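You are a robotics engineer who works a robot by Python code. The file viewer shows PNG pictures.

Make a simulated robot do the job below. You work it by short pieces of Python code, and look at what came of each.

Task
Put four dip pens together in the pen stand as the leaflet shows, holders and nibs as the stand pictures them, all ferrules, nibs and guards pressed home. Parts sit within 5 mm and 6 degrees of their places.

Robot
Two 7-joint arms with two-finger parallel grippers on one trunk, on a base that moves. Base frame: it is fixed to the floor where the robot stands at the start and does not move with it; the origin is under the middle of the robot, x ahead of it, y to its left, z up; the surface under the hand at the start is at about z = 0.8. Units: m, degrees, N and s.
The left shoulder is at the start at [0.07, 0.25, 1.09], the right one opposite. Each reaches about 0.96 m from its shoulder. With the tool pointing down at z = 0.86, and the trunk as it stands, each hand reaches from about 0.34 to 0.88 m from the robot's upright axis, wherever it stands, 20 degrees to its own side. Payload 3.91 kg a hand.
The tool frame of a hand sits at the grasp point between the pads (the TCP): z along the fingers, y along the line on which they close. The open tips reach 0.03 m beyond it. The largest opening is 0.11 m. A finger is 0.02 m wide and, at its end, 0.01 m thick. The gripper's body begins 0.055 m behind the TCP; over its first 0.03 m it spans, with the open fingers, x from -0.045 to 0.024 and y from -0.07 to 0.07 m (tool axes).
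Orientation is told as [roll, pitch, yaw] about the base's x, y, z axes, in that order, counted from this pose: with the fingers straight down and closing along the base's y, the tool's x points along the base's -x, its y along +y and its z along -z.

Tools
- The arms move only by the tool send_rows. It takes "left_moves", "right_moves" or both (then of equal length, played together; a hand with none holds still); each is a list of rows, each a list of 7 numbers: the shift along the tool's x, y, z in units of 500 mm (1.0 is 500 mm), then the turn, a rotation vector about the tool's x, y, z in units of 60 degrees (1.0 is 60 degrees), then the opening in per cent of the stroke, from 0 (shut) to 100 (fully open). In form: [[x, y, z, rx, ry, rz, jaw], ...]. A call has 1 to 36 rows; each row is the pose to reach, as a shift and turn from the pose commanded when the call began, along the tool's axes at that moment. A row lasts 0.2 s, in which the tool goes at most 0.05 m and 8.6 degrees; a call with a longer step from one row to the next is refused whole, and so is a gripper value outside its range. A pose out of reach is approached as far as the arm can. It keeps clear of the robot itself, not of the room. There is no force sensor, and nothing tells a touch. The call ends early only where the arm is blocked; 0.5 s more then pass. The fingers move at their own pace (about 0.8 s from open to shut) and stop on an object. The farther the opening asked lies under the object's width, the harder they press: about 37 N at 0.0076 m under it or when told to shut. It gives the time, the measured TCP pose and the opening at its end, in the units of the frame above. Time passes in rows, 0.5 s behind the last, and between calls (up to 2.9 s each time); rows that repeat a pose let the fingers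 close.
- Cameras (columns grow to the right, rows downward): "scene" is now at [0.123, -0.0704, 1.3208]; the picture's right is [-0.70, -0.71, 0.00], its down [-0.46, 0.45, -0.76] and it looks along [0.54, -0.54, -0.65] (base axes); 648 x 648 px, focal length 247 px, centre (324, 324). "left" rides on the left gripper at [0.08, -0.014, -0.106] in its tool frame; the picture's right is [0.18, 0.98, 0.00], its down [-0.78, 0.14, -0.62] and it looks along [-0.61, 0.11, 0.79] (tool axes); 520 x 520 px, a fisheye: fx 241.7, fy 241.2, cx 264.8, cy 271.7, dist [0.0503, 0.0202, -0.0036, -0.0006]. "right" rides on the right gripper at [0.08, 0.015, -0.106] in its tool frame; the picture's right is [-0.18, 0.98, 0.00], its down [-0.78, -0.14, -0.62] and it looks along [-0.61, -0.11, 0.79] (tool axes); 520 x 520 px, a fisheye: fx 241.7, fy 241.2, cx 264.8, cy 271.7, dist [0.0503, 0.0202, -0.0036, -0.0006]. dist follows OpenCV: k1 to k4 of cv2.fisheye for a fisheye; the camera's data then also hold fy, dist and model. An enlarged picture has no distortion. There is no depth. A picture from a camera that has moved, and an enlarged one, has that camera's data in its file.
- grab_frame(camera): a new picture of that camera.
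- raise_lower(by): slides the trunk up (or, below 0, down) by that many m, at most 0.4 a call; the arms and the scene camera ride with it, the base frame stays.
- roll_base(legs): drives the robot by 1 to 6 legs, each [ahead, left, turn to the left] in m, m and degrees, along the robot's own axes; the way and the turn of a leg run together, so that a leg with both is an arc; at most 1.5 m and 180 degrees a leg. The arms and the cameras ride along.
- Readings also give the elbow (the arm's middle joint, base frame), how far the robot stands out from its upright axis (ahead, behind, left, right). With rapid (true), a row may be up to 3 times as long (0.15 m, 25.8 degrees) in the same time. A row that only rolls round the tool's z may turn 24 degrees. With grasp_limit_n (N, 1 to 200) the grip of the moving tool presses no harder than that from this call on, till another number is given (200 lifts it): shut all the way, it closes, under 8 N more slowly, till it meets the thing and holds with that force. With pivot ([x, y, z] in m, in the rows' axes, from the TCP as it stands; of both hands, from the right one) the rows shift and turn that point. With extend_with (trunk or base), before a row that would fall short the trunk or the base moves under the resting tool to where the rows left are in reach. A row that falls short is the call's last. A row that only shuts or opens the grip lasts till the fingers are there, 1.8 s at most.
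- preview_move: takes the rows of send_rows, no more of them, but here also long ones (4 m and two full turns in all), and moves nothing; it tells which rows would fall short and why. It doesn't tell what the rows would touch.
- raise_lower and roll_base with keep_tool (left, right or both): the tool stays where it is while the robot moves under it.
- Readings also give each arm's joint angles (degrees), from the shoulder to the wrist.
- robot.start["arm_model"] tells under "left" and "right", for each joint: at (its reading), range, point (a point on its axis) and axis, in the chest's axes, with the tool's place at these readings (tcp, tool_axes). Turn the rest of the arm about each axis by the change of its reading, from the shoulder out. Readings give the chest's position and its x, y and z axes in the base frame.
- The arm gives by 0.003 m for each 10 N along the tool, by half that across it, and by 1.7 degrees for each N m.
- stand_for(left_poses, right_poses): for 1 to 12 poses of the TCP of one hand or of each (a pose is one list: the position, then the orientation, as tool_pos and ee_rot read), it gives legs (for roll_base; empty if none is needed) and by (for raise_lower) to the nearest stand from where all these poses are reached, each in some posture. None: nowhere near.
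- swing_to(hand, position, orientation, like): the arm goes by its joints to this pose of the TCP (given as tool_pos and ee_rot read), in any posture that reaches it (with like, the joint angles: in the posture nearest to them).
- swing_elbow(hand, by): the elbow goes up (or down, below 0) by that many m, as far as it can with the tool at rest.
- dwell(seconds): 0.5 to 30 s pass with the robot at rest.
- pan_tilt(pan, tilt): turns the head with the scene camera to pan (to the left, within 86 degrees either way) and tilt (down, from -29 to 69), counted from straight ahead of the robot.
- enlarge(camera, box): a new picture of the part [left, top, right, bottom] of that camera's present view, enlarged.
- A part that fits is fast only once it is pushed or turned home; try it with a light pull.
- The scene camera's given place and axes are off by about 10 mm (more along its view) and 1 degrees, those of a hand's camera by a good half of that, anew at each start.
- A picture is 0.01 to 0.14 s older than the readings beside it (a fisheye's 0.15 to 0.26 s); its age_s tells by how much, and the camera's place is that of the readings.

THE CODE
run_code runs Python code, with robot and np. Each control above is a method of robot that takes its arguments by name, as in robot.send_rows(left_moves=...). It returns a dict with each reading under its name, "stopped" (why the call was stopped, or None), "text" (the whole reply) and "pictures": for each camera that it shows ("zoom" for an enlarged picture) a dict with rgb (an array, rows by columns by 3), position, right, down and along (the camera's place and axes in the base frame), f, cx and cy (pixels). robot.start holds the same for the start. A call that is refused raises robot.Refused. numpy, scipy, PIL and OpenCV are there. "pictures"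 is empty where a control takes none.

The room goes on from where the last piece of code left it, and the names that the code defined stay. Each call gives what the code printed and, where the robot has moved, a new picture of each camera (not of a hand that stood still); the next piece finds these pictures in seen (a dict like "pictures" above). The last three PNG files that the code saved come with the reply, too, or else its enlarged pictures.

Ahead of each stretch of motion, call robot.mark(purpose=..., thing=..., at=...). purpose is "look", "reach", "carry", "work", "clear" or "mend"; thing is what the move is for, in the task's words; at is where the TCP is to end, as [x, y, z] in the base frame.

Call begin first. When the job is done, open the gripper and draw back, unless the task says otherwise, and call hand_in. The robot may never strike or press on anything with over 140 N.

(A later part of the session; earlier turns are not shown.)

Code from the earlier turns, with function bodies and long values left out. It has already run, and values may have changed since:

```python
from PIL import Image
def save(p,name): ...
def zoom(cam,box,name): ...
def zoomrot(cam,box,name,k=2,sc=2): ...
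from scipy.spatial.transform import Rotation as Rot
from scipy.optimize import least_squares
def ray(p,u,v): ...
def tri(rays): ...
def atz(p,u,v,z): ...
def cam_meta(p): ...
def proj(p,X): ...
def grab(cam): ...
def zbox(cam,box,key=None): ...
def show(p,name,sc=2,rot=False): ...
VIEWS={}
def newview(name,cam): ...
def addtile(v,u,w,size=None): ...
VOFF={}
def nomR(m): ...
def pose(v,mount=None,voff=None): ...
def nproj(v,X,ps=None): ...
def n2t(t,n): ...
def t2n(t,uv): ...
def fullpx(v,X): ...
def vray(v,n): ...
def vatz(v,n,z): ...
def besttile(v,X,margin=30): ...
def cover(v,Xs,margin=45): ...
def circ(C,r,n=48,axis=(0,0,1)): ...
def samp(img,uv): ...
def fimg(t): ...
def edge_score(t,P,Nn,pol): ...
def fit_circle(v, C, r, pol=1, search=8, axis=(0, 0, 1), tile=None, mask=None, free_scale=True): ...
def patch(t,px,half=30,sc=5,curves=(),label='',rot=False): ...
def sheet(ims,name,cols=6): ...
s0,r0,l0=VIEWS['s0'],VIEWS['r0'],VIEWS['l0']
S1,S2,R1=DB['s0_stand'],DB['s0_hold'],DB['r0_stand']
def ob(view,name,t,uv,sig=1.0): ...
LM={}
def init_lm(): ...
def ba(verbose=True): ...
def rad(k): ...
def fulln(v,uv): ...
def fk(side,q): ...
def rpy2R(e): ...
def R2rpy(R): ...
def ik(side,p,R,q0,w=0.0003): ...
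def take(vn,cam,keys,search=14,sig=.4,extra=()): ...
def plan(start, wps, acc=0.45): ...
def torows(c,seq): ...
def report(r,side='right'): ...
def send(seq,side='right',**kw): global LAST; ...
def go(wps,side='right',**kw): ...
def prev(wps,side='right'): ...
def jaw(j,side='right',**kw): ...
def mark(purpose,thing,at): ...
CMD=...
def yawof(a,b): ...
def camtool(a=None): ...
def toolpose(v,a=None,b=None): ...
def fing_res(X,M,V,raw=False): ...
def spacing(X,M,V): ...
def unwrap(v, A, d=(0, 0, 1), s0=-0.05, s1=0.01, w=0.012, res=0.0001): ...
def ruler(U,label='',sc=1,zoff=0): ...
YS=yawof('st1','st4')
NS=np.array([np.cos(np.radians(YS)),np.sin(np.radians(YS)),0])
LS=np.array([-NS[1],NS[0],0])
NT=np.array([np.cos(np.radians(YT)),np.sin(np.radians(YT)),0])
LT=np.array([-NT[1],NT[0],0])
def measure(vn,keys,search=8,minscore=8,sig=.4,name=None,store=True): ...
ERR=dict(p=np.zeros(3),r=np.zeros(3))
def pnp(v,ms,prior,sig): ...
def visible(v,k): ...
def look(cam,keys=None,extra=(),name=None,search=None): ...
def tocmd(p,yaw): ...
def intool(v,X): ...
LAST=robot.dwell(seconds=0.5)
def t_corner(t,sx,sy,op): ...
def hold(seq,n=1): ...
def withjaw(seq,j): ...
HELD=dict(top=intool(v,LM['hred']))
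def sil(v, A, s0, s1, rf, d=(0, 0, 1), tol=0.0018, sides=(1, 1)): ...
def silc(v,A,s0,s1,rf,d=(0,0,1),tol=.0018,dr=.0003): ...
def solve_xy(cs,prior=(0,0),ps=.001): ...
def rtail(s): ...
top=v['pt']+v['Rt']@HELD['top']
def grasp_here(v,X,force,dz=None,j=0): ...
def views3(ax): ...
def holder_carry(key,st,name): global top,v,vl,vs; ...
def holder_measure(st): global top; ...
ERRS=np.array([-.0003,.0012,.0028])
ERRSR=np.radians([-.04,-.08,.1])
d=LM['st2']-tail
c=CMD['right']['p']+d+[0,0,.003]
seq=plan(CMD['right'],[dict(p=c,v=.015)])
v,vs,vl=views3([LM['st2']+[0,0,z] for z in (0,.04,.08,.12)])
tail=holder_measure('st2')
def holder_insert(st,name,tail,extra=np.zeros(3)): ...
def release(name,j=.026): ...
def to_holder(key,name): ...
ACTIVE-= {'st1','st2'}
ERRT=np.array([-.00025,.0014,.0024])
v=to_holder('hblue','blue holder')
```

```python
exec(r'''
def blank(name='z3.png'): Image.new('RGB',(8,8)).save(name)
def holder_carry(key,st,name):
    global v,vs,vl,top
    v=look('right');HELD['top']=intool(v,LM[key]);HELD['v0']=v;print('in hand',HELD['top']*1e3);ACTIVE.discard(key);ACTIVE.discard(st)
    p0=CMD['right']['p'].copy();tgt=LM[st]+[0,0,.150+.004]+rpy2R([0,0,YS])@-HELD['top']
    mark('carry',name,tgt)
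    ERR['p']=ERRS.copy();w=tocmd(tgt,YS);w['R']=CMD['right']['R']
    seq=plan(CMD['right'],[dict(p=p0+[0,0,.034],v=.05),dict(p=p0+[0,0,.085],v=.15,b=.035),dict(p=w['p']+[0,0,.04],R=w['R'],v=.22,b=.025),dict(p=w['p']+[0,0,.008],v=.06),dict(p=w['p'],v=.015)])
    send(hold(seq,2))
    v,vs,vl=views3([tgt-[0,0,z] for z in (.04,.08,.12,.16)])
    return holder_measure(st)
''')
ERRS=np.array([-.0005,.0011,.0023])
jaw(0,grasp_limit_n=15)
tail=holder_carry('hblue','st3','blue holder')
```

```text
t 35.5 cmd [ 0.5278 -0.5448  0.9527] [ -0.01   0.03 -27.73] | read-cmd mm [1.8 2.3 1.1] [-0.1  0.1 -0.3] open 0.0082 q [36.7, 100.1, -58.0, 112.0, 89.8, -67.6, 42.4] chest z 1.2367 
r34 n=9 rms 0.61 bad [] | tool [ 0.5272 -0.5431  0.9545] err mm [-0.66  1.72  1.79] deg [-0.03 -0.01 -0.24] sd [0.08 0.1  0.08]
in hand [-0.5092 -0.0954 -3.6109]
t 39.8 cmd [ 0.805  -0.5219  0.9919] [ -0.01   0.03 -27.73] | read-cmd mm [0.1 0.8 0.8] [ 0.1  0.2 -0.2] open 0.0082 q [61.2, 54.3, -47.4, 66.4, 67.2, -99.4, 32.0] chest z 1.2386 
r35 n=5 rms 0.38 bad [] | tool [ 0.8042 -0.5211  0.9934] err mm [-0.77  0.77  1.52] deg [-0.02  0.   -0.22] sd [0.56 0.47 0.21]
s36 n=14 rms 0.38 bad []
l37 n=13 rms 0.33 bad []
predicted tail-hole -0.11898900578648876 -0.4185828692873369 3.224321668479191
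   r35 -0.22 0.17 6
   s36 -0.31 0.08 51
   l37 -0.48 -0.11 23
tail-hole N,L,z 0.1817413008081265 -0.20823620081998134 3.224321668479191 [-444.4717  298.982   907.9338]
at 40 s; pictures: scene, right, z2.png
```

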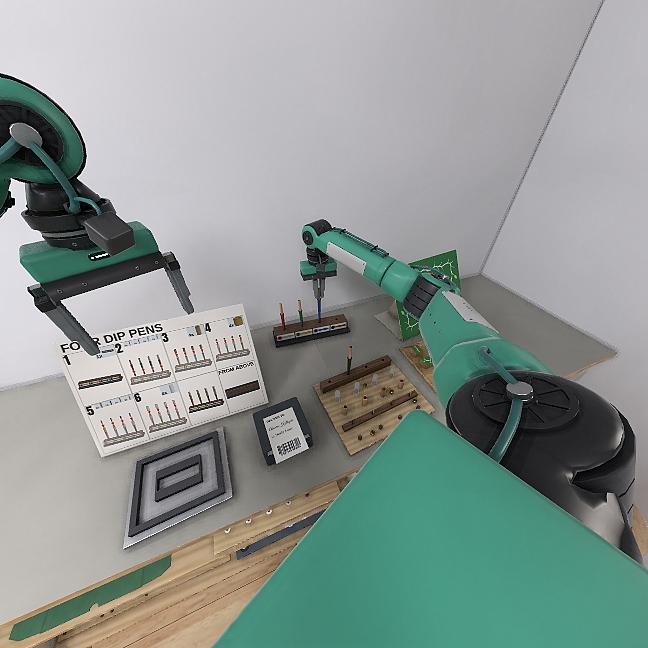

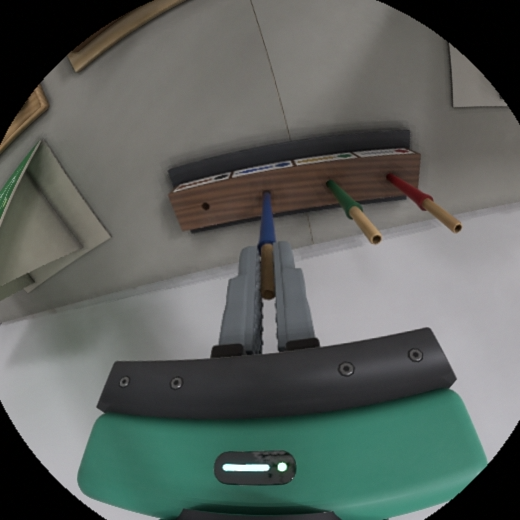

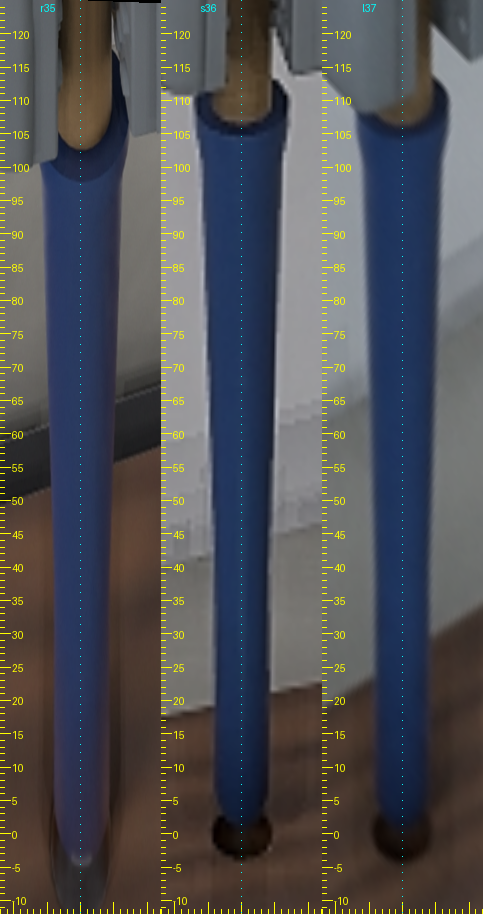

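```python
v=holder_insert('st3','blue holder',tail,extra=np.array([0,0,.0003]))
```

```text
t 41.7 cmd [ 0.805  -0.5216  0.9565] [ -0.01   0.03 -27.73] | read-cmd mm [-0.3  0.8  1.7] [ 0.  -0.  -0.2] open 0.0082 q [58.6, 53.9, -48.8, 65.3, 67.4, -95.3, 31.7] chest z 1.242 
r38 n=5 rms 0.49 bad [] | tool [ 0.8038 -0.5212  0.959 ] err mm [-1.15  0.42  2.51] deg [-0.   -0.02 -0.22] sd [0.51 0.4  0.21]
top above stand [ -0.7189  -0.4135 118.7807]
at 42 s; pictures: scene, right, z1.png
```

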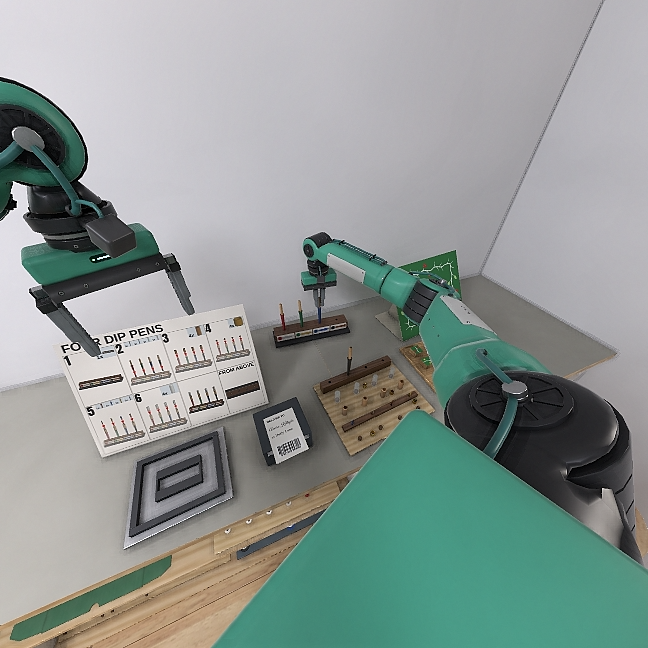

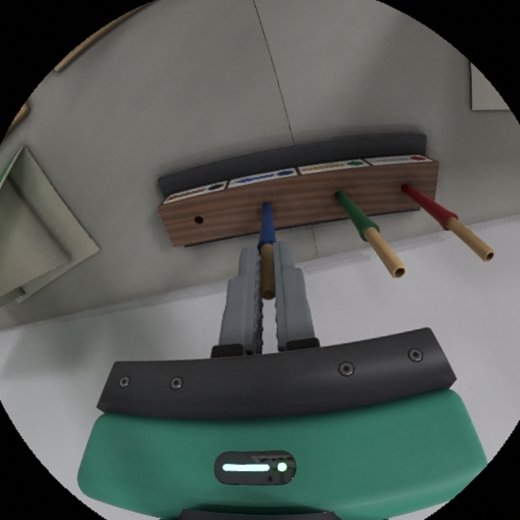

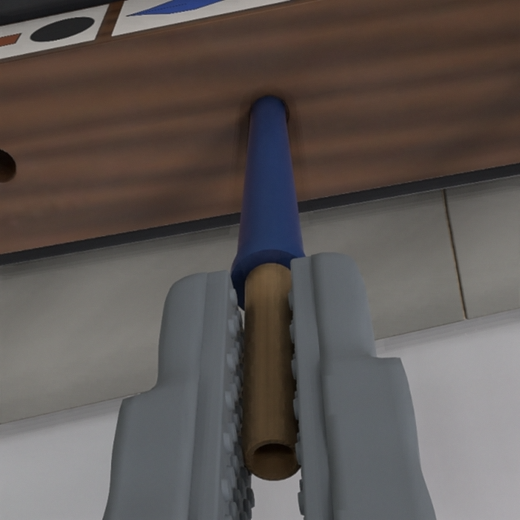

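```python
release('blue holder')
ERRT=np.array([-.0006,.0014,.0018])
exec(r'''
def to_holder(key,name):
    c=CMD['right']['p'].copy();tgt=LM[key]+[0,0,-.003]
    mark('reach',name,tgt)
    ERR['p']=ERRT.copy();w=tocmd(tgt,YS);w['R']=CMD['right']['R']
    seq=plan(CMD['right'],[dict(p=c+[0,0,.04],v=.12),dict(p=c+[0,0,.078],v=.2,b=.035),dict(p=w['p']+[0,0,.08],R=w['R'],v=.24,b=.035),dict(p=w['p']+[0,0,.04],v=.15),dict(p=w['p'],v=.06)])
    send(hold(seq,1))
    v=look('right');print(intool(v,LM[key])*1e3);blank();return v
''')
v=to_holder('hblack','black holder')
```

```text
t 42.4 cmd [ 0.805  -0.5216  0.9565] [ -0.01   0.03 -27.73] | read-cmd mm [0.  0.9 1.4] [ 0.   0.2 -0.2] open 0.0262 q [58.7, 53.8, -48.8, 65.2, 67.4, -95.3, 31.6] chest z 1.242 
t 45.8 cmd [ 0.5687 -0.4212  0.9533] [ -0.01   0.03 -27.73] | read-cmd mm [-0.3  2.4  0. ] [ 0.   0.3 -0.2] open 0.0262 q [35.0, 84.9, -47.8, 120.1, 79.9, -81.2, 62.2] chest z 1.2392 
r39 n=8 rms 0.74 bad [] | tool [ 0.568  -0.4192  0.9583] err mm [-0.66  1.96  5.  ] deg [-0.04  0.09 -0.23] sd [0.09 0.14 0.08]
[-0.3217 -0.4677  0.1972]
at 46 s; pictures: scene, right, z3.png
```

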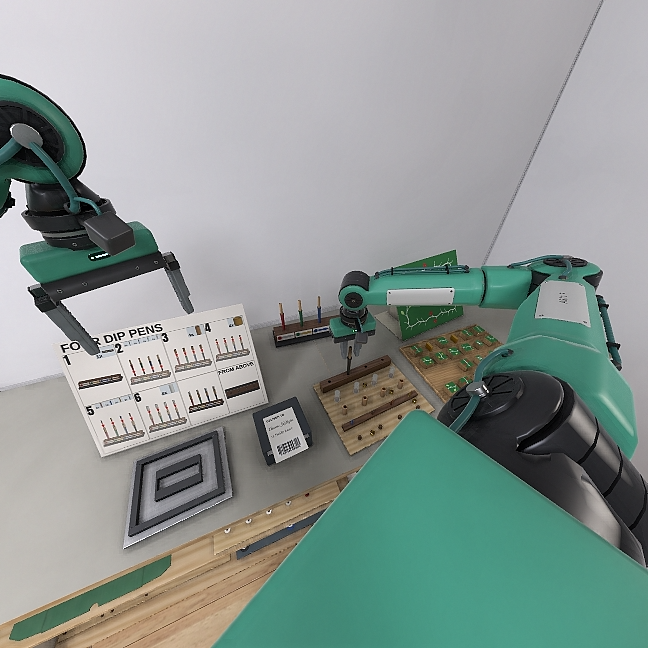

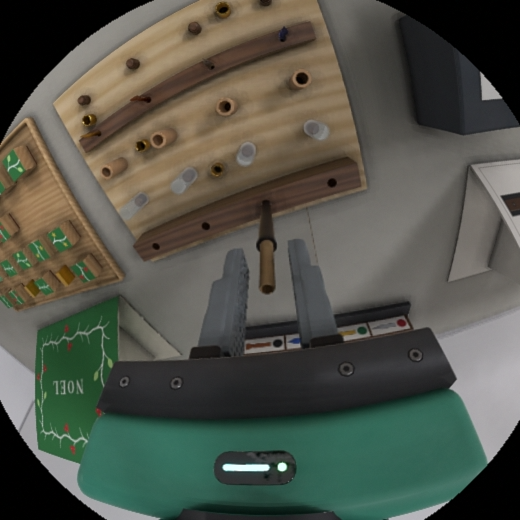

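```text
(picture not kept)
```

```python
for i in (1,2,3):LM['h%d'%i]=LM['st%d'%i]+[0,0,.118];ACTIVE.add('h%d'%i)
jaw(0,grasp_limit_n=15)
ERRS=np.array([-.0007,.0008,.0017])
tail=holder_carry('hblack','st4','black holder')
for w in (v,vs,vl):
    print(w['name'],{k:((vatz(w,m['n'],LM[k][2])-LM[k])@np.c_[NS,LS]*1e3).round(2) for k,m in w['ms'].items() if k[0]=='h'})
```

```text
t 47.2 cmd [ 0.5687 -0.4212  0.9533] [ -0.01   0.03 -27.73] | read-cmd mm [0.1 1.9 0.1] [-0.1  0.2 -0.2] open 0.0085 q [35.1, 84.9, -47.8, 120.1, 79.8, -81.3, 62.2] chest z 1.2392 
r40 n=7 rms 0.86 bad [] | tool [ 0.5675 -0.4199  0.9548] err mm [-1.25  1.28  1.51] deg [-0.03  0.07 -0.22] sd [0.14 0.38 0.18]
in hand [-0.5164  0.4054 -3.2907]
t 51.5 cmd [ 0.7734 -0.5823  0.9928] [ -0.01   0.03 -27.73] | read-cmd mm [-0.1  0.9  1.2] [-0.1  0.2 -0.2] open 0.0085 q [59.3, 59.9, -46.0, 65.5, 69.2, -98.4, 26.1] chest z 1.2369 
r41 n=5 rms 0.22 bad [] | tool [ 0.7728 -0.5815  0.9949] err mm [-0.67  0.82  2.07] deg [-0.07  0.05 -0.18] sd [0.23 0.13 0.15]
s42 n=14 rms 3.29 bad [('h2', 12.1)]
l43 n=14 rms 3.76 bad [('h2', 13.9)]
predicted tail-hole 0.13047034709248165 -0.046779221372461766 4.371581996394758
   r41 0.57 -0.27 3
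   s42 0.58 0.06 75
   l43 0.64 -0.14 37
tail-hole N,L,z -0.13478145939413116 -0.5648287003205912 4.371581996394758 [-206.3174  -58.477  -529.864 ]
r41 {'h3': array([ 0.  , -0.01])}
s42 {'h2': array([0.24, 2.42]), 'h3': array([ 0.37, -0.23])}
l43 {'h1': array([ 0.07, -0.07]), 'h2': array([-0.26,  2.23]), 'h3': array([-0.02, -0.21])}
at 52 s; pictures: scene, right, z2.png
```

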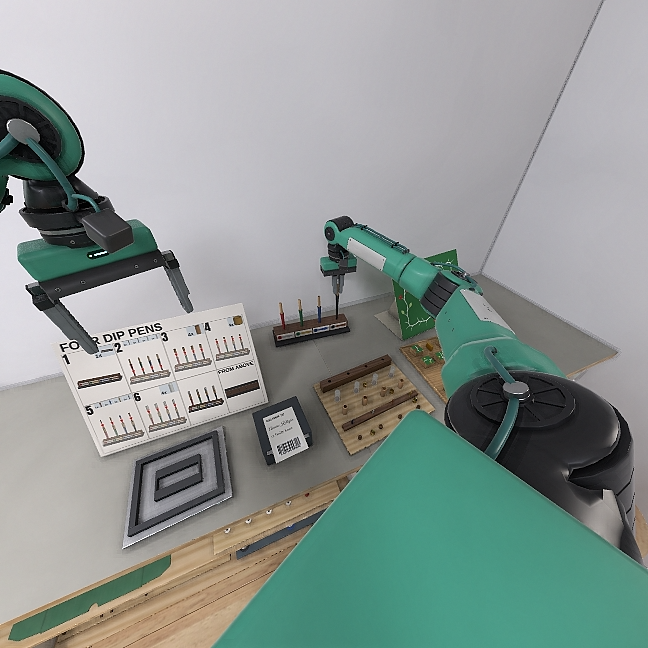

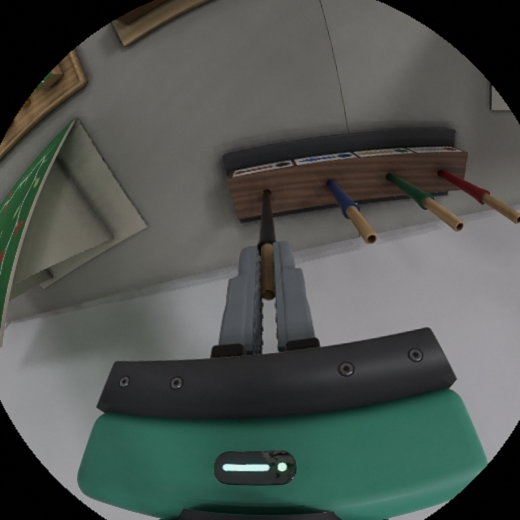

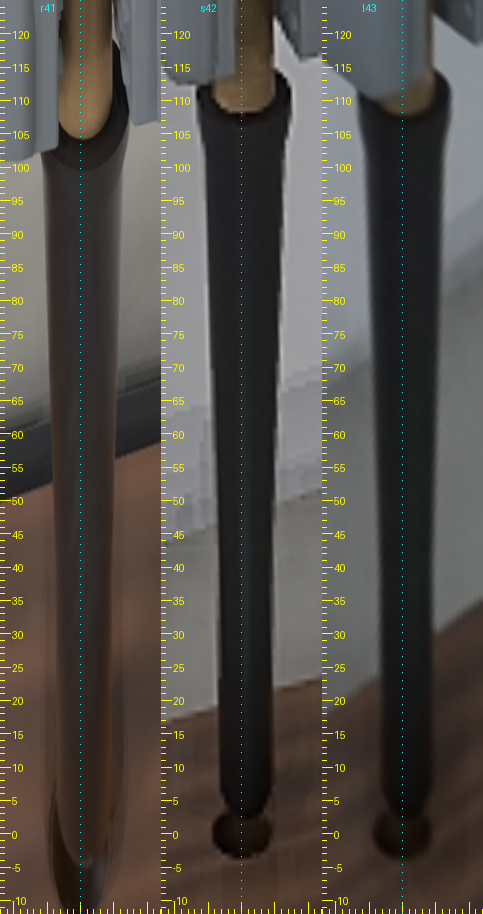

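```python
LM['h2']=LM['h2']+.0023*LS
v=holder_insert('st4','black holder',tail,extra=np.array([0,0,.0003]))
```

```text
t 53.8 cmd [ 0.7738 -0.5819  0.9563] [ -0.01   0.03 -27.73] | read-cmd mm [0.8 1.5 1.7] [-0.1  0.2 -0.2] open 0.0085 q [56.3, 58.9, -46.1, 64.0, 68.7, -94.7, 25.6] chest z 1.2368 
r44 n=6 rms 1.72 bad [('lab4', 2.8)] | tool [ 0.7732 -0.5818  0.9594] err mm [-0.63  0.06  3.16] deg [-0.11 -0.01 -0.22] sd [0.22 0.12 0.11]
top above stand [  0.457   -0.2958 118.8866]
at 54 s; pictures: scene, right, z1.png
```

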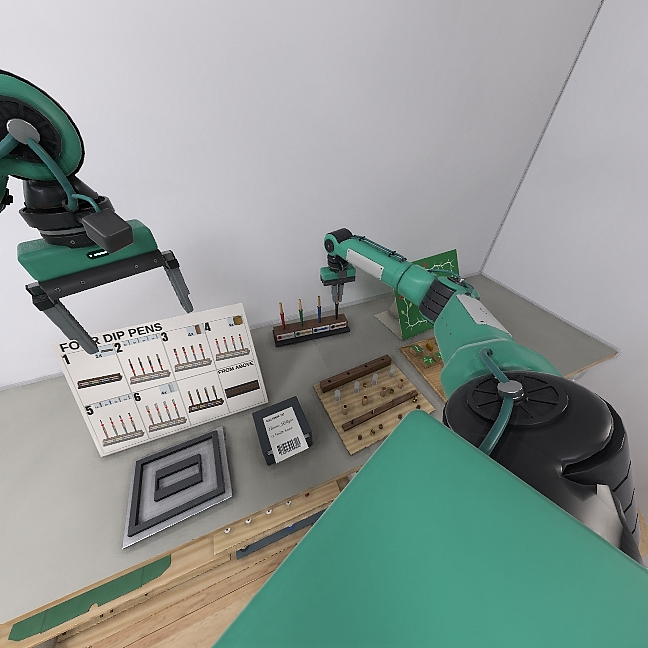

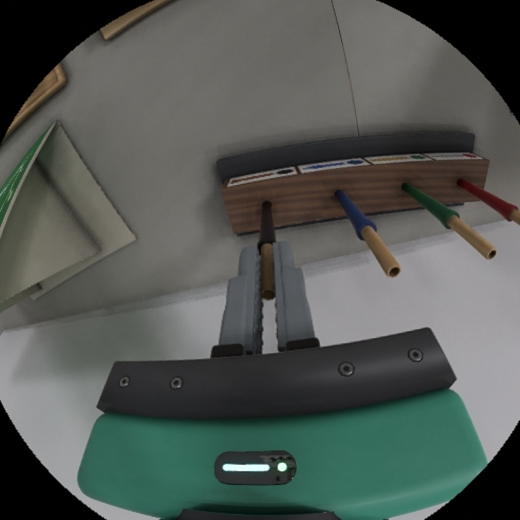

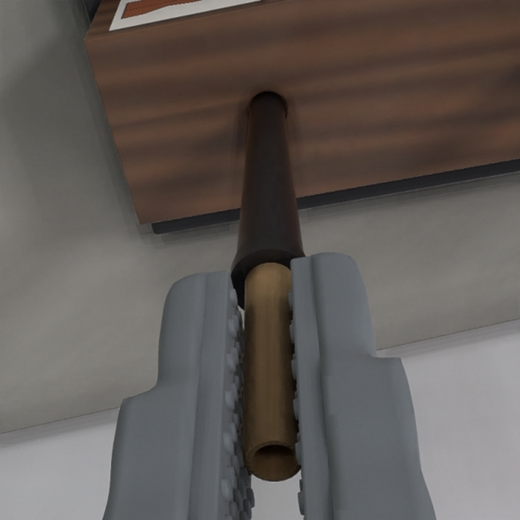

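```python
release('black holder')
LM['h4']=LM['st4']+[0,0,.118];ACTIVE.add('h4')
exec(r'''
def refine(views,keys,sigp=.002,zs=.00015,zfix=None):
    # joint fit of the views' poses and of some movable landmarks
    x0=np.r_[np.concatenate([VOFF[w['name']] for w in views]),np.concatenate([LM[k] for k in keys])];nv=len(views)
    def f(x):
        X=dict(LM);X.update({k:x[6*nv+3*i:6*nv+3*i+3] for i,k in enumerate(keys)});out=[]
        for i,w in enumerate(views):
            ks=list(w['ms']);P=np.array([X[k] for k in ks]);n=np.array([w['ms'][k]['n'] for k in ks]);ps=pose(w,None,x[6*i:6*i+6])
            s=np.hypot(np.array([np.hypot(.3,w['ms'][k]['res'])/w['ms'][k]['tile']['f'] for k in ks]),.00004/np.linalg.norm(P-ps[0],axis=1))
            out+=[((nproj(w,P,ps)-n)/s[:,None]).ravel(),(x[6*i:6*i+6]-x0[6*i:6*i+6])/np.r_[[.002]*3,[.004]*3]]
        for i,k in enumerate(keys):out.append((X[k]-np.r_[LM[k][:2],LM[k][2] if zfix is None else zfix])/[sigp,sigp,zs])
        return np.concatenate(out)
    r=least_squares(f,x0,x_scale=1e-3,loss='soft_l1',f_scale=1.5);x=r.x;sd=np.sqrt(np.diag(np.linalg.inv(r.jac.T@r.jac)))
    for i,w in enumerate(views):
        VOFF[w['name']]=x[6*i:6*i+6]
        if w['cam']=='right':w['pt'],w['Rt']=toolpose(w)
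    for i,k in enumerate(keys):
        LM[k]=x[6*nv+3*i:6*nv+3*i+3].copy();d=LM[k]-LM['st'+k[-1]]
        print('  ',k,'N,L,z',np.array([d@NS,d@LS,d[2]]).round(5)*1e3,'sd',(sd[6*nv+3*i:6*nv+3*i+3]*1e3).round(2),'seen',[w['name'] for w in views if k in w['ms']])
    print('   cost',round(r.cost,1))
    w=[w for w in views if w['cam']=='right']
    if w and w[-1]['cmd']['p'] is not None and np.allclose(w[-1]['cmd']['p'],CMD['right']['p']):
        w=w[-1];ERR['p']=w['pt']-w['cmd']['p'];ERR['r']=Rot.from_matrix(w['Rt']@w['cmd']['R'].T).as_rotvec();print('   err',ERR['p']*1e3,np.degrees(ERR['r']))
''')
v=look('right',name='z1.png');vs=look('scene');vl=look('left')
refine([VIEWS['s42'],VIEWS['l43'],VIEWS['r41'],VIEWS['r44'],v,vs,vl],['h1','h2','h3','h4'],zs=.0005)
# guards and nibs, from the first pictures
for k,a in dict(c1=(213,812),c2=(480,727),c3=(730,646),c4=(964,571)).items():
    X=vatz(s0,t2n(S2,np.array(a)/2),.85);LM[k]=X;print(k,X,(X-LM['g'+k[1]])@NT,(X-LM['g'+k[1]])@LT)
ims=[ruler(unwrap(VIEWS[w],LM[k],s0=-.055,s1=.015,w=.011,res=.0001),w+k) for w,k in (('s0','c1'),('s1','c1'),('r0','c1'),('r22','c1'),('s0','c4'),('r33','c4'))]
sheet(ims,'z2.png',6)
```

```text
t 54.5 cmd [ 0.7738 -0.5819  0.9563] [ -0.01   0.03 -27.73] | read-cmd mm [1.1 1.4 1.3] [ 0.   0.3 -0.2] open 0.0265 q [56.3, 58.8, -46.1, 63.8, 68.7, -94.8, 25.4] chest z 1.2368 
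r45 n=7 rms 9.74 bad [('h2', 23.3), ('h3', 10.7)] | tool [ 0.7732 -0.581   0.9588] err mm [-0.59  0.86  2.52] deg [-0.24 -0.1  -0.2 ] sd [0.23 0.29 0.22]
s46 n=12 rms 0.41 bad []
l47 n=14 rms 4.84 bad [('h2', 18.0)]
   h1 N,L,z [  0.12  -0.02 118.01] sd [0.41 0.48 0.48] seen ['l43', 'l47']
   h2 N,L,z [  0.08   1.64 117.78] sd [0.26 0.22 0.21] seen ['s42', 'l43', 'r44', 'r45', 'l47']
   h3 N,L,z [ -0.23  -0.01 118.15] sd [0.18 0.19 0.2 ] seen ['s42', 'l43', 'r41', 'r44', 'r45', 'l47']
   h4 N,L,z [  0.09  -0.49 118.01] sd [0.45 0.35 0.49] seen ['r45']
   cost 70.8
   err [-0.9701  0.6974  2.8136] [-0.2285 -0.1693 -0.2164]
c1 [ 0.5423 -0.3435  0.85  ] 0.04678619131989291 -0.0005372634961214069
c2 [ 0.5215 -0.4052  0.85  ] 0.04635337006869947 -0.0006890702487633534
c3 [ 0.5012 -0.467   0.85  ] 0.04636333872067014 -0.0006768817802656688
c4 [ 0.4808 -0.5282  0.85  ] 0.04609395135402019 -0.00015070937735747153
at 55 s; pictures: scene, right, z1.png, z2.png
```

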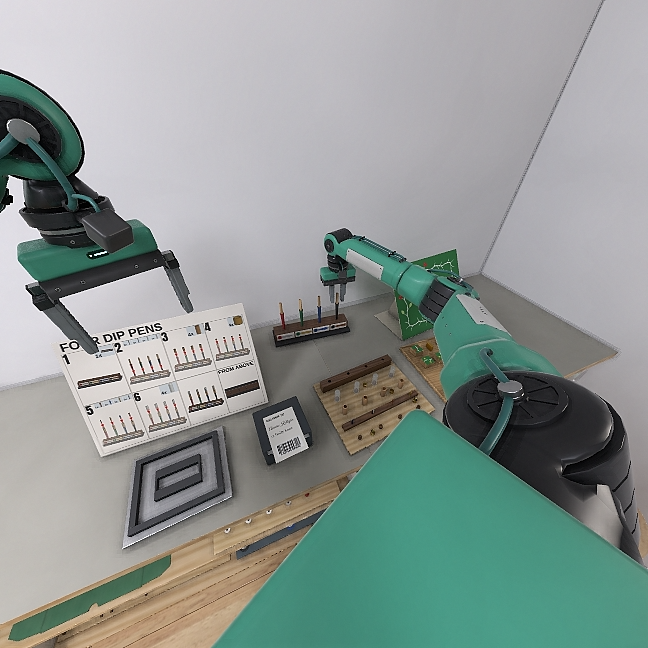

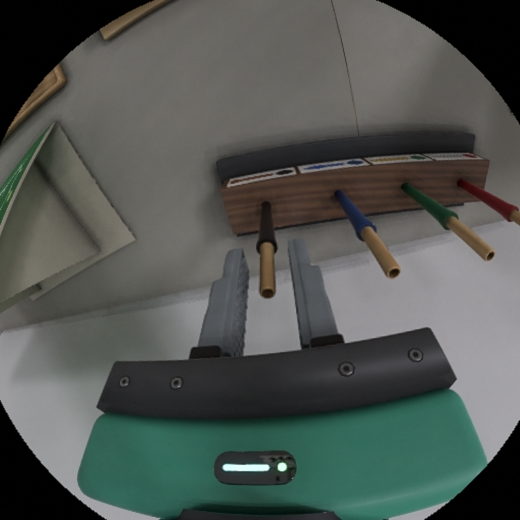

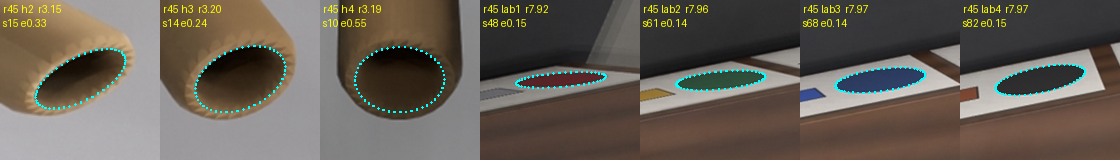

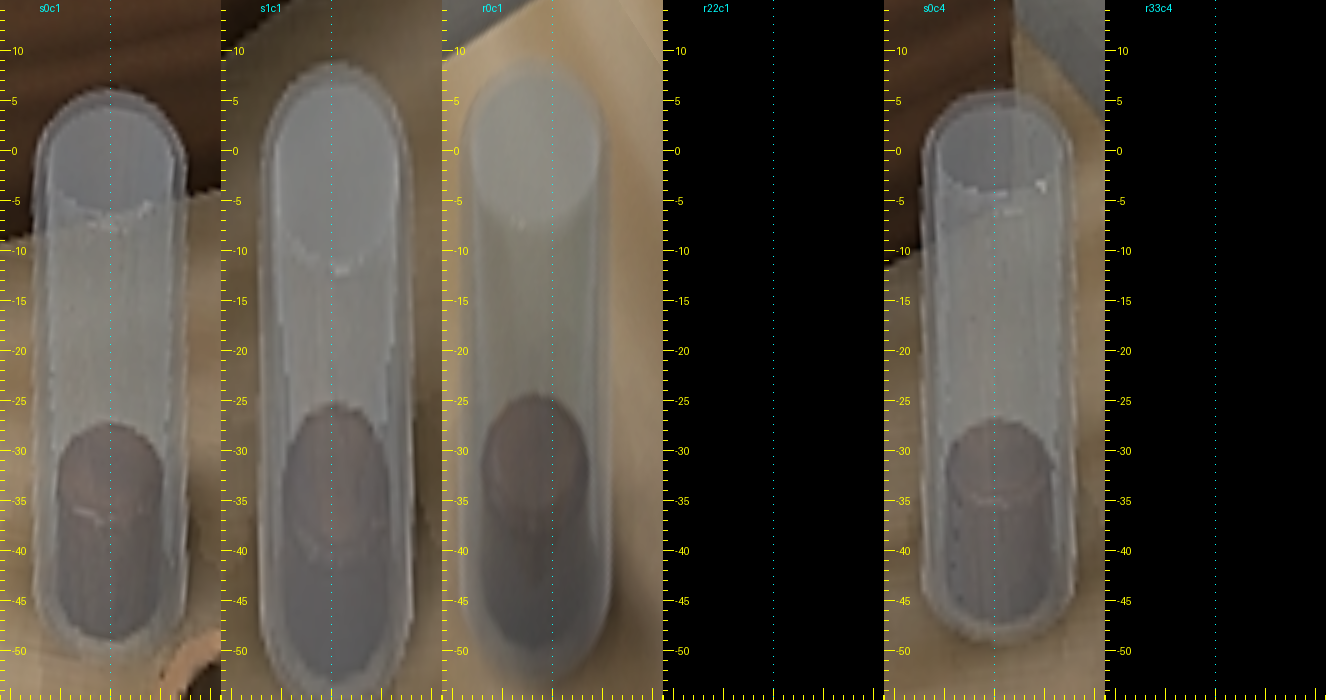

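```python
for vn in ('s23','l24','s27','l28','s30','l31','s36','l37','s42','l43','s46','l47'):
    w=VIEWS[vn];out=[]
    for i in (1,2,3,4):
        X=LM['st%d'%i]+[0,0,.118];m=fit_circle(w,X,.00305,1,10)
        if m and m['score']>12 and m['res']<.5: out.append((i,((vatz(w,m['n'],X[2])-X)@np.c_[NS,LS]*1e3).round(2)))
    print(vn,w['read']['t'],out)
ims=[ruler(unwrap(VIEWS[w],LM['st2'],s0=-.01,s1=.13,w=.012,res=.00015),w) for w in ('s36','l37','s42','l43','s46','l47')]
sheet(ims,'z1.png',6)
```

```text
s23 21.7 []
l24 21.7 [(1, array([0.1 , 0.11]))]
s27 27.0 [(1, array([0.38, 0.08]))]
l28 27.0 [(1, array([0.14, 0.01]))]
s30 27.9 [(1, array([0.28, 0.11]))]
l31 27.9 [(1, array([ 0.11, -0.05]))]
s36 39.8 [(1, array([0.03, 0.01])), (2, array([-0.12,  3.34]))]
l37 39.8 [(1, array([ 0.09, -0.13])), (2, array([0.02, 3.29]))]
s42 51.5 [(2, array([-0.02,  2.36])), (3, array([ 0.1 , -0.23]))]
l43 51.5 [(1, array([ 0.13, -0.14])), (2, array([-0.22,  2.17])), (3, array([ 0.  , -0.27]))]
s46 54.5 [(2, array([ 0.27, -0.39])), (3, array([ 0.03, -0.38]))]
l47 54.5 [(1, array([0.13, 0.04])), (2, array([ 0.16, -0.28])), (3, array([0.04, 0.01])), (4, array([ 0.6 , -0.21]))]
at 55 s; pictures: z1.png
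```

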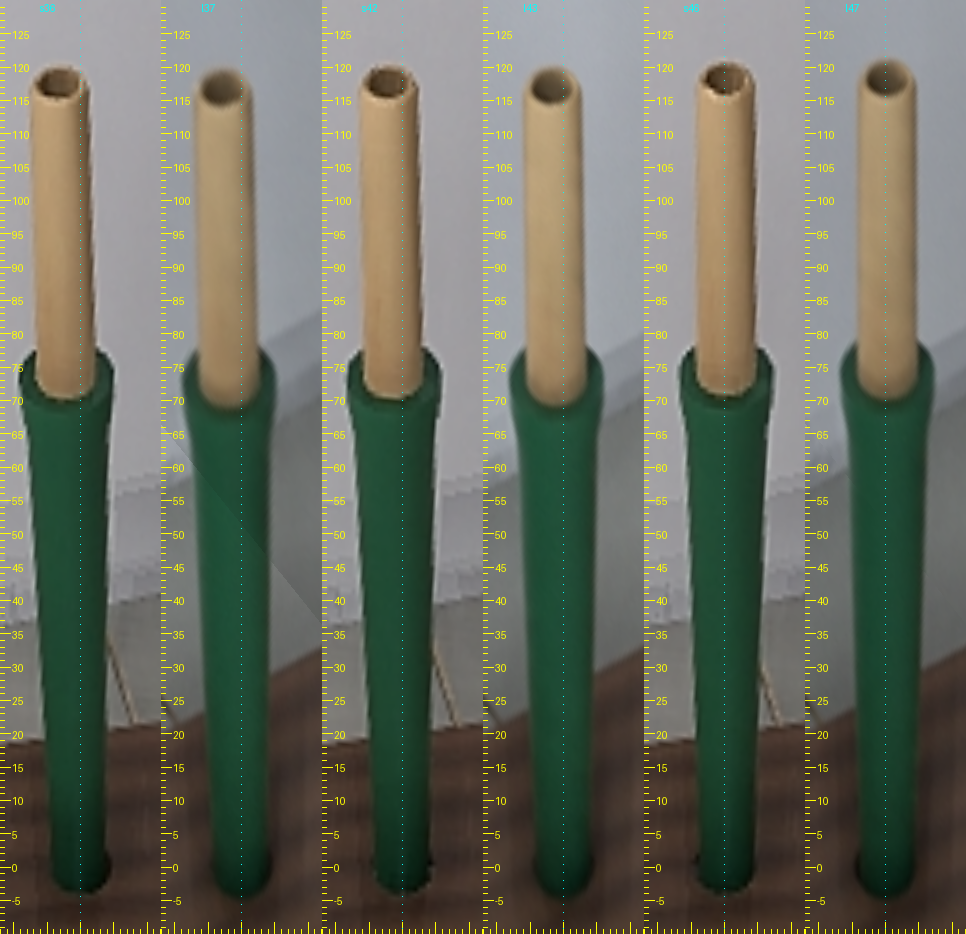

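```python
LM['h2']=LM['st2']+[0,0,.118]
for w in (v,vs,vl):w['ms']=measure(w['name'],[k for k in sorted(ACTIVE) if visible(w,k)],8,store=False)[0]
refine([v,vs,vl],['h1','h2','h3','h4'],zs=.0002,zfix=LM['st1'][2]+.118)
exec(r'''
def to_tray(X,name,up,j,dz,yaw=None,over=.065,slow=.012,hn=2):
    # from a pen to a part on the tray; dz: TCP over the part's top
    c=CMD['right']['p'].copy();tgt=np.array(X)+[0,0,dz]
    mark('reach',name,tgt)
    p=tgt-ERRT;R=CMD['right']['R'] if yaw is None else rpy2R([0,.03,yaw+DYAW])
    wps=[dict(p=c+[0,0,up],v=.12),dict(p=c+[0,0,up+.035],v=.2,b=.03),dict(p=p+[0,0,over+.03],R=R,v=.24,b=.045,j=j),dict(p=p+[0,0,slow],v=.12),dict(p=p,v=.03)]
    return hold(plan(CMD['right'],wps),hn)
def pv(seq): t=robot.preview_move(right_moves=torows(CMD['right'],seq))['text'];print(len(seq),t);return t.startswith('every row')
''')
DYAW=-27.73-YS
ERRT=np.array([-.0008,.0014,.0017])
seq=to_tray(LM['g1'],'grip',.04,.030,.016)
assert pv(seq);send(seq);print(LAST['right_elbow'])
v=look('right',name='z1.png');print(intool(v,LM['g1'])*1e3)
```

```text
h1 N,L,z [  0.07  -0.02 118.  ] sd [0.29 0.33 0.2 ] seen ['l47']
   h2 N,L,z [ -0.12  -0.22 118.1 ] sd [0.23 0.24 0.14] seen ['r45', 'l47']
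   h3 N,L,z [ -0.13  -0.02 117.98] sd [0.22 0.22 0.15] seen ['r45', 'l47']
   h4 N,L,z [  0.09  -0.2  118.  ] sd [0.29 0.19 0.2 ] seen ['r45']
   cost 2.9
   err [-0.1166  0.4002  1.8113] [-0.0239  0.0365 -0.1786]
20 every row is in reach
t 59.2 cmd [ 0.4988 -0.3298  0.8553] [ -0.01   0.03 -27.73] | read-cmd mm [-0.5  2.   2.7] [-0.1  0.1 -0.2] open 0.0304 q [25.2, 77.8, -56.3, 130.3, 60.8, -75.2, 80.5] chest z 1.2397 
[0.2665, -0.5948, 1.1554]
r48 n=7 rms 0.57 bad [] | tool [ 0.4974 -0.3278  0.858 ] err mm [-1.39  1.91  2.61] deg [-0.05 -0.06 -0.23] sd [0.21 0.09 0.14]
[-0.7426 -0.1654 16.9138]
at 59 s; pictures: scene, right, z1.png
```

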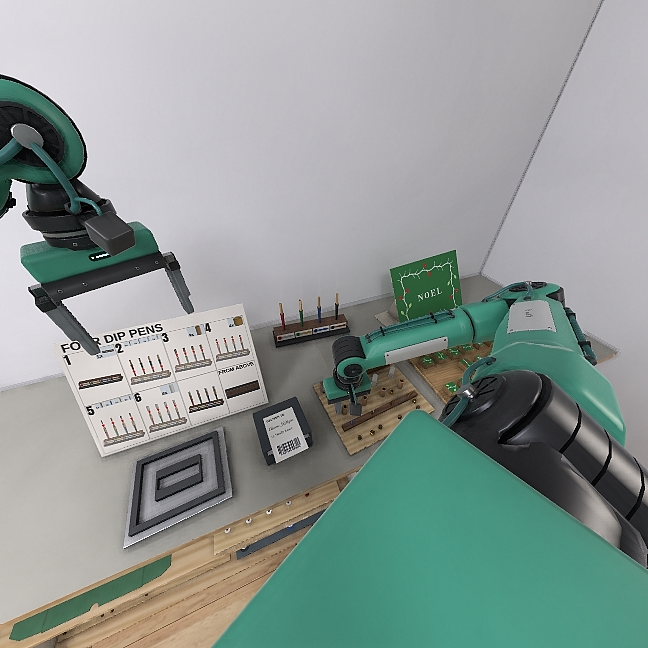

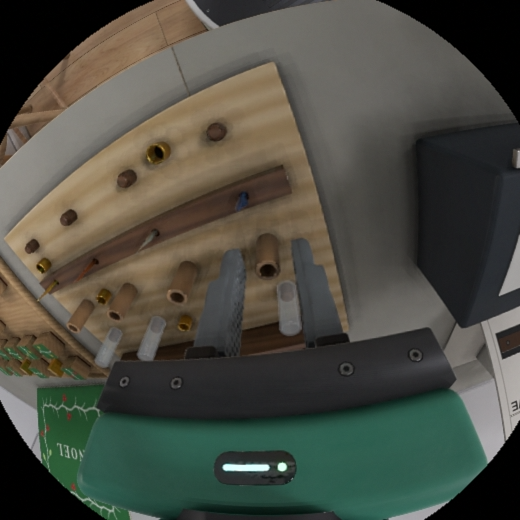

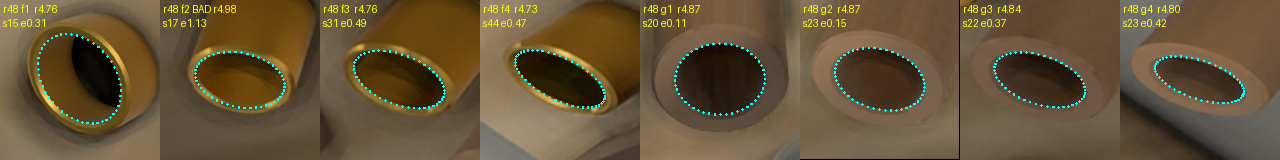

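```python
mark('reach','grip',LM['g1']+[0,0,.017])
jaw(0,grasp_limit_n=12)
exec(r'''
def inhand(key,r=None):
    global v
    ACTIVE.discard(key);X=LM[key]
    v=look('right',extra=[X,X-[0,0,.02]])
    m=fit_circle(v,X,r or rad(key),1,14);Xn=vatz(v,m['n'],X[2])
    HELD.clear();HELD.update(top=intool(v,Xn),ax=v['Rt'].T@[0,0,1.],v0=v,n=m['n'],X=Xn)
    print('moved mm',((Xn-X)*1e3).round(2),'in hand',(HELD['top']*1e3).round(2),'r',round(m['r']*1e3,2),'res',round(m['res'],2))
    HELD['im0']=zbox('right',[227,215,307,295]);return v
''')
v=inhand('g1')
ims=[ruler(unwrap(v,HELD['X'],s0=-.055,s1=.02,w=.012,res=.0001),'g1')]+[Image.fromarray(HELD['im0']['rgb']).resize((750,750))]
sheet(ims,'z1.png')
for a,b in ((-.02,-.015),(-.033,-.027)):print(silc(v,HELD['X'],a,b,lambda s:0*s+.0075))
```

```text
t 60.8 cmd [ 0.4988 -0.3298  0.8553] [ -0.01   0.03 -27.73] | read-cmd mm [-0.4  2.1  2.2] [-0.1  0.2 -0.2] open 0.0143 q [25.2, 77.7, -56.3, 130.2, 60.8, -75.2, 80.4] chest z 1.2397 
r49 n=6 rms 0.45 bad [] | tool [ 0.4972 -0.3275  0.8577] err mm [-1.52  2.22  2.36] deg [-0.01 -0.05 -0.21] sd [0.2  0.11 0.2 ]
moved mm [-0.06  0.5   0.  ] in hand [-0.73  0.02 16.66] r 4.9 res 0.18
(np.float64(0.0008403770487875684), np.float64(0.0003355589820127707), array([-0.6055, -0.7958,  0.    ]), np.float64(16.754160405506784))
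(np.float64(0.00026699791669428), np.float64(-0.0002757823520075802), array([-0.6055, -0.7958,  0.    ]), np.float64(12.328453647979742))
at 61 s; pictures: scene, right, z1.png
```

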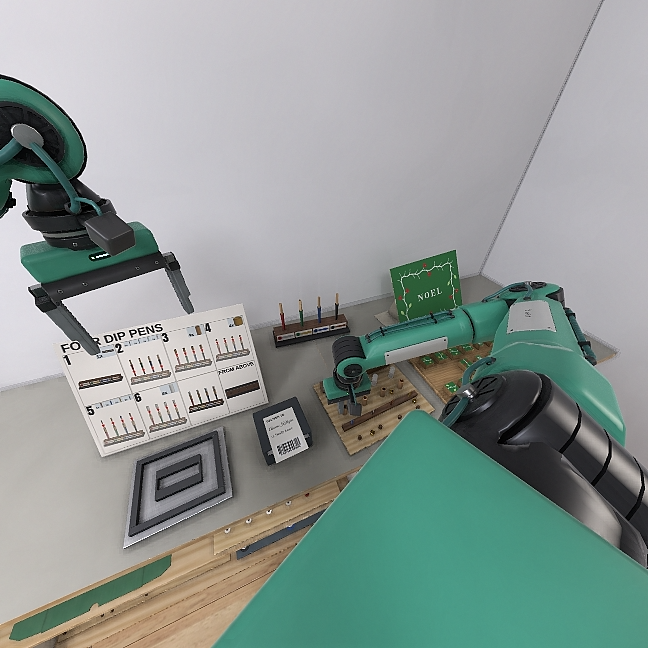

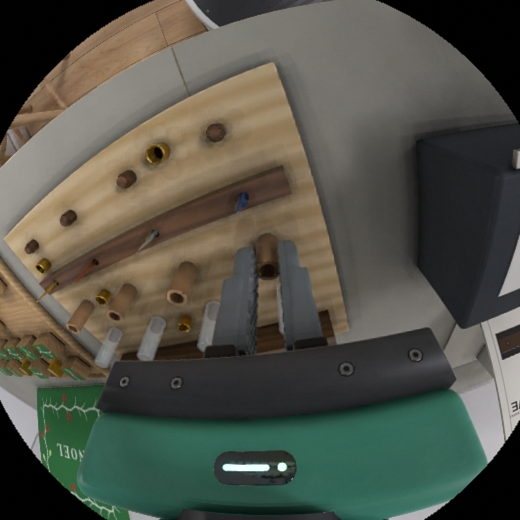

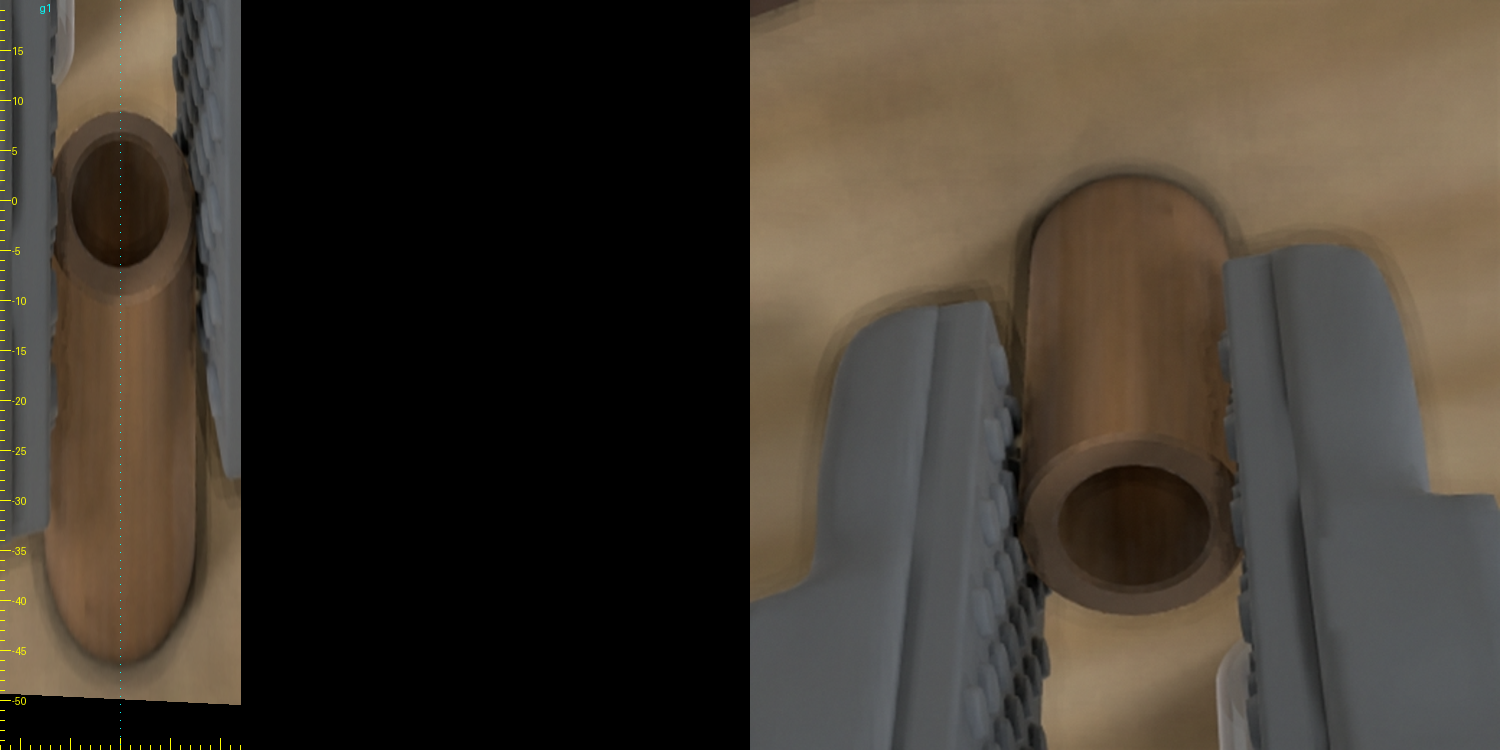

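```python
exec(r'''
def carry(name,tgt_bottom,Lp,lift=.06,yaw=None,over=.03,hn=2,out=0):
    # tgt_bottom: where the part's lower end is to hover; Lp: the part's length
    p0=CMD['right']['p'].copy();R=CMD['right']['R'] if yaw is None else rpy2R([-.01,.03,yaw+DYAW])
    Rt=Rot.from_rotvec(ERRSR).as_matrix()@R
    tgt=np.array(tgt_bottom)-Rt@(HELD['top']-Lp*HELD['ax']);p=tgt-ERRS
    mark('carry',name,tgt)
    wps=[dict(p=p0+[0,0,.016],v=.05),dict(p=p0+[0,0,lift]+out*NS,v=.15,b=.02),dict(p=p+[0,0,over]-.09*NS,R=R,v=.24,b=.07),dict(p=p+[0,0,over],v=.18,b=.018),dict(p=p+[0,0,.008],v=.06),dict(p=p,v=.014)]
    seq=hold(plan(CMD['right'],wps),hn);assert pv(seq);send(seq)
    ERR['p']=ERRS.copy();ERR['r']=ERRSR.copy()
def arcfit(w,C,r,near=True,search=5,cosmin=.35,pol=0):
    t=besttile(w,C,25);o,_=pose(w);u=o-C;u[2]=0;u/=np.linalg.norm(u)
    dv=(n2t(t,nproj(w,C+u*.001))-n2t(t,nproj(w,C)))[0];dv/=np.linalg.norm(dv)
    return fit_circle(w,C,r,pol,search,tile=t,mask=lambda N:(N@dv)*(1 if near else -1)>cosmin,free_scale=False)
def overl(w,circs,size=400,pad=.7):
    t=besttile(w,np.mean([c for c,r in circs],0),25)
    cur=[n2t(t,nproj(w,circ(c,r,40))) for c,r in circs];A=np.vstack(cur);h=int(np.ptp(A,axis=0).max()*pad)
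    return patch(t,(A.min(0)+A.max(0))/2,h,size/2/h,cur,w['name'],rot=w['cam']!='scene')
def NL(d): return (np.array([d@NS,d@LS,d[2]])*1e3).round(2)
''')
ERRS=np.array([-.0005,.0008,.0019]);ERRSR=np.radians([-.03,0,-.2])
carry('grip',LM['h1']+[0,0,.005],.033)
ax=[LM['h1']+[0,0,z] for z in (-.044,0,.035)]
v,vs,vl=views3(ax)
top=v['pt']+v['Rt']@HELD['top'];bot=top-.033*v['Rt']@HELD['ax'];print(NL(bot-LM['h1']))
im1=zbox('right',[227,215,307,295])
sheet([ruler(unwrap(w,LM['h1'],s0=-.06,s1=.05,w=.012,res=.0001),w['name']) for w in (v,vs,vl)],'z1.png')
sheet([overl(w,[(bot,.0075),(LM['h1'],.0045),(LM['h1']-[0,0,.044],.0045)],520,.6) for w in (v,vs,vl)]+[Image.fromarray(HELD['im0']['rgb']),Image.fromarray(im1['rgb']),Image.fromarray(HELD['im0']['rgb']//2+im1['rgb']//2)],'z2.png',3)
```

```text
22 every row is in reach
t 65.3 cmd [ 0.8679 -0.4012  1.0146] [ -0.01   0.03 -27.73] | read-cmd mm [0.9 2.  2.8] [-0.1  0.2 -0.2] open 0.0143 q [70.3, 42.2, -55.0, 62.9, 66.7, -101.5, 41.7] chest z 1.2365 
r50 n=7 rms 0.49 bad [] | tool [ 0.8674 -0.3996  1.0176] err mm [-0.47  1.56  3.05] deg [-0.12  0.03 -0.18] sd [0.17 0.19 0.12]
s51 n=14 rms 0.41 bad []
l52 n=13 rms 0.54 bad []
[-0.31  0.61  6.15]
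at 65 s; pictures: scene, right, z1.png, z2.png
```

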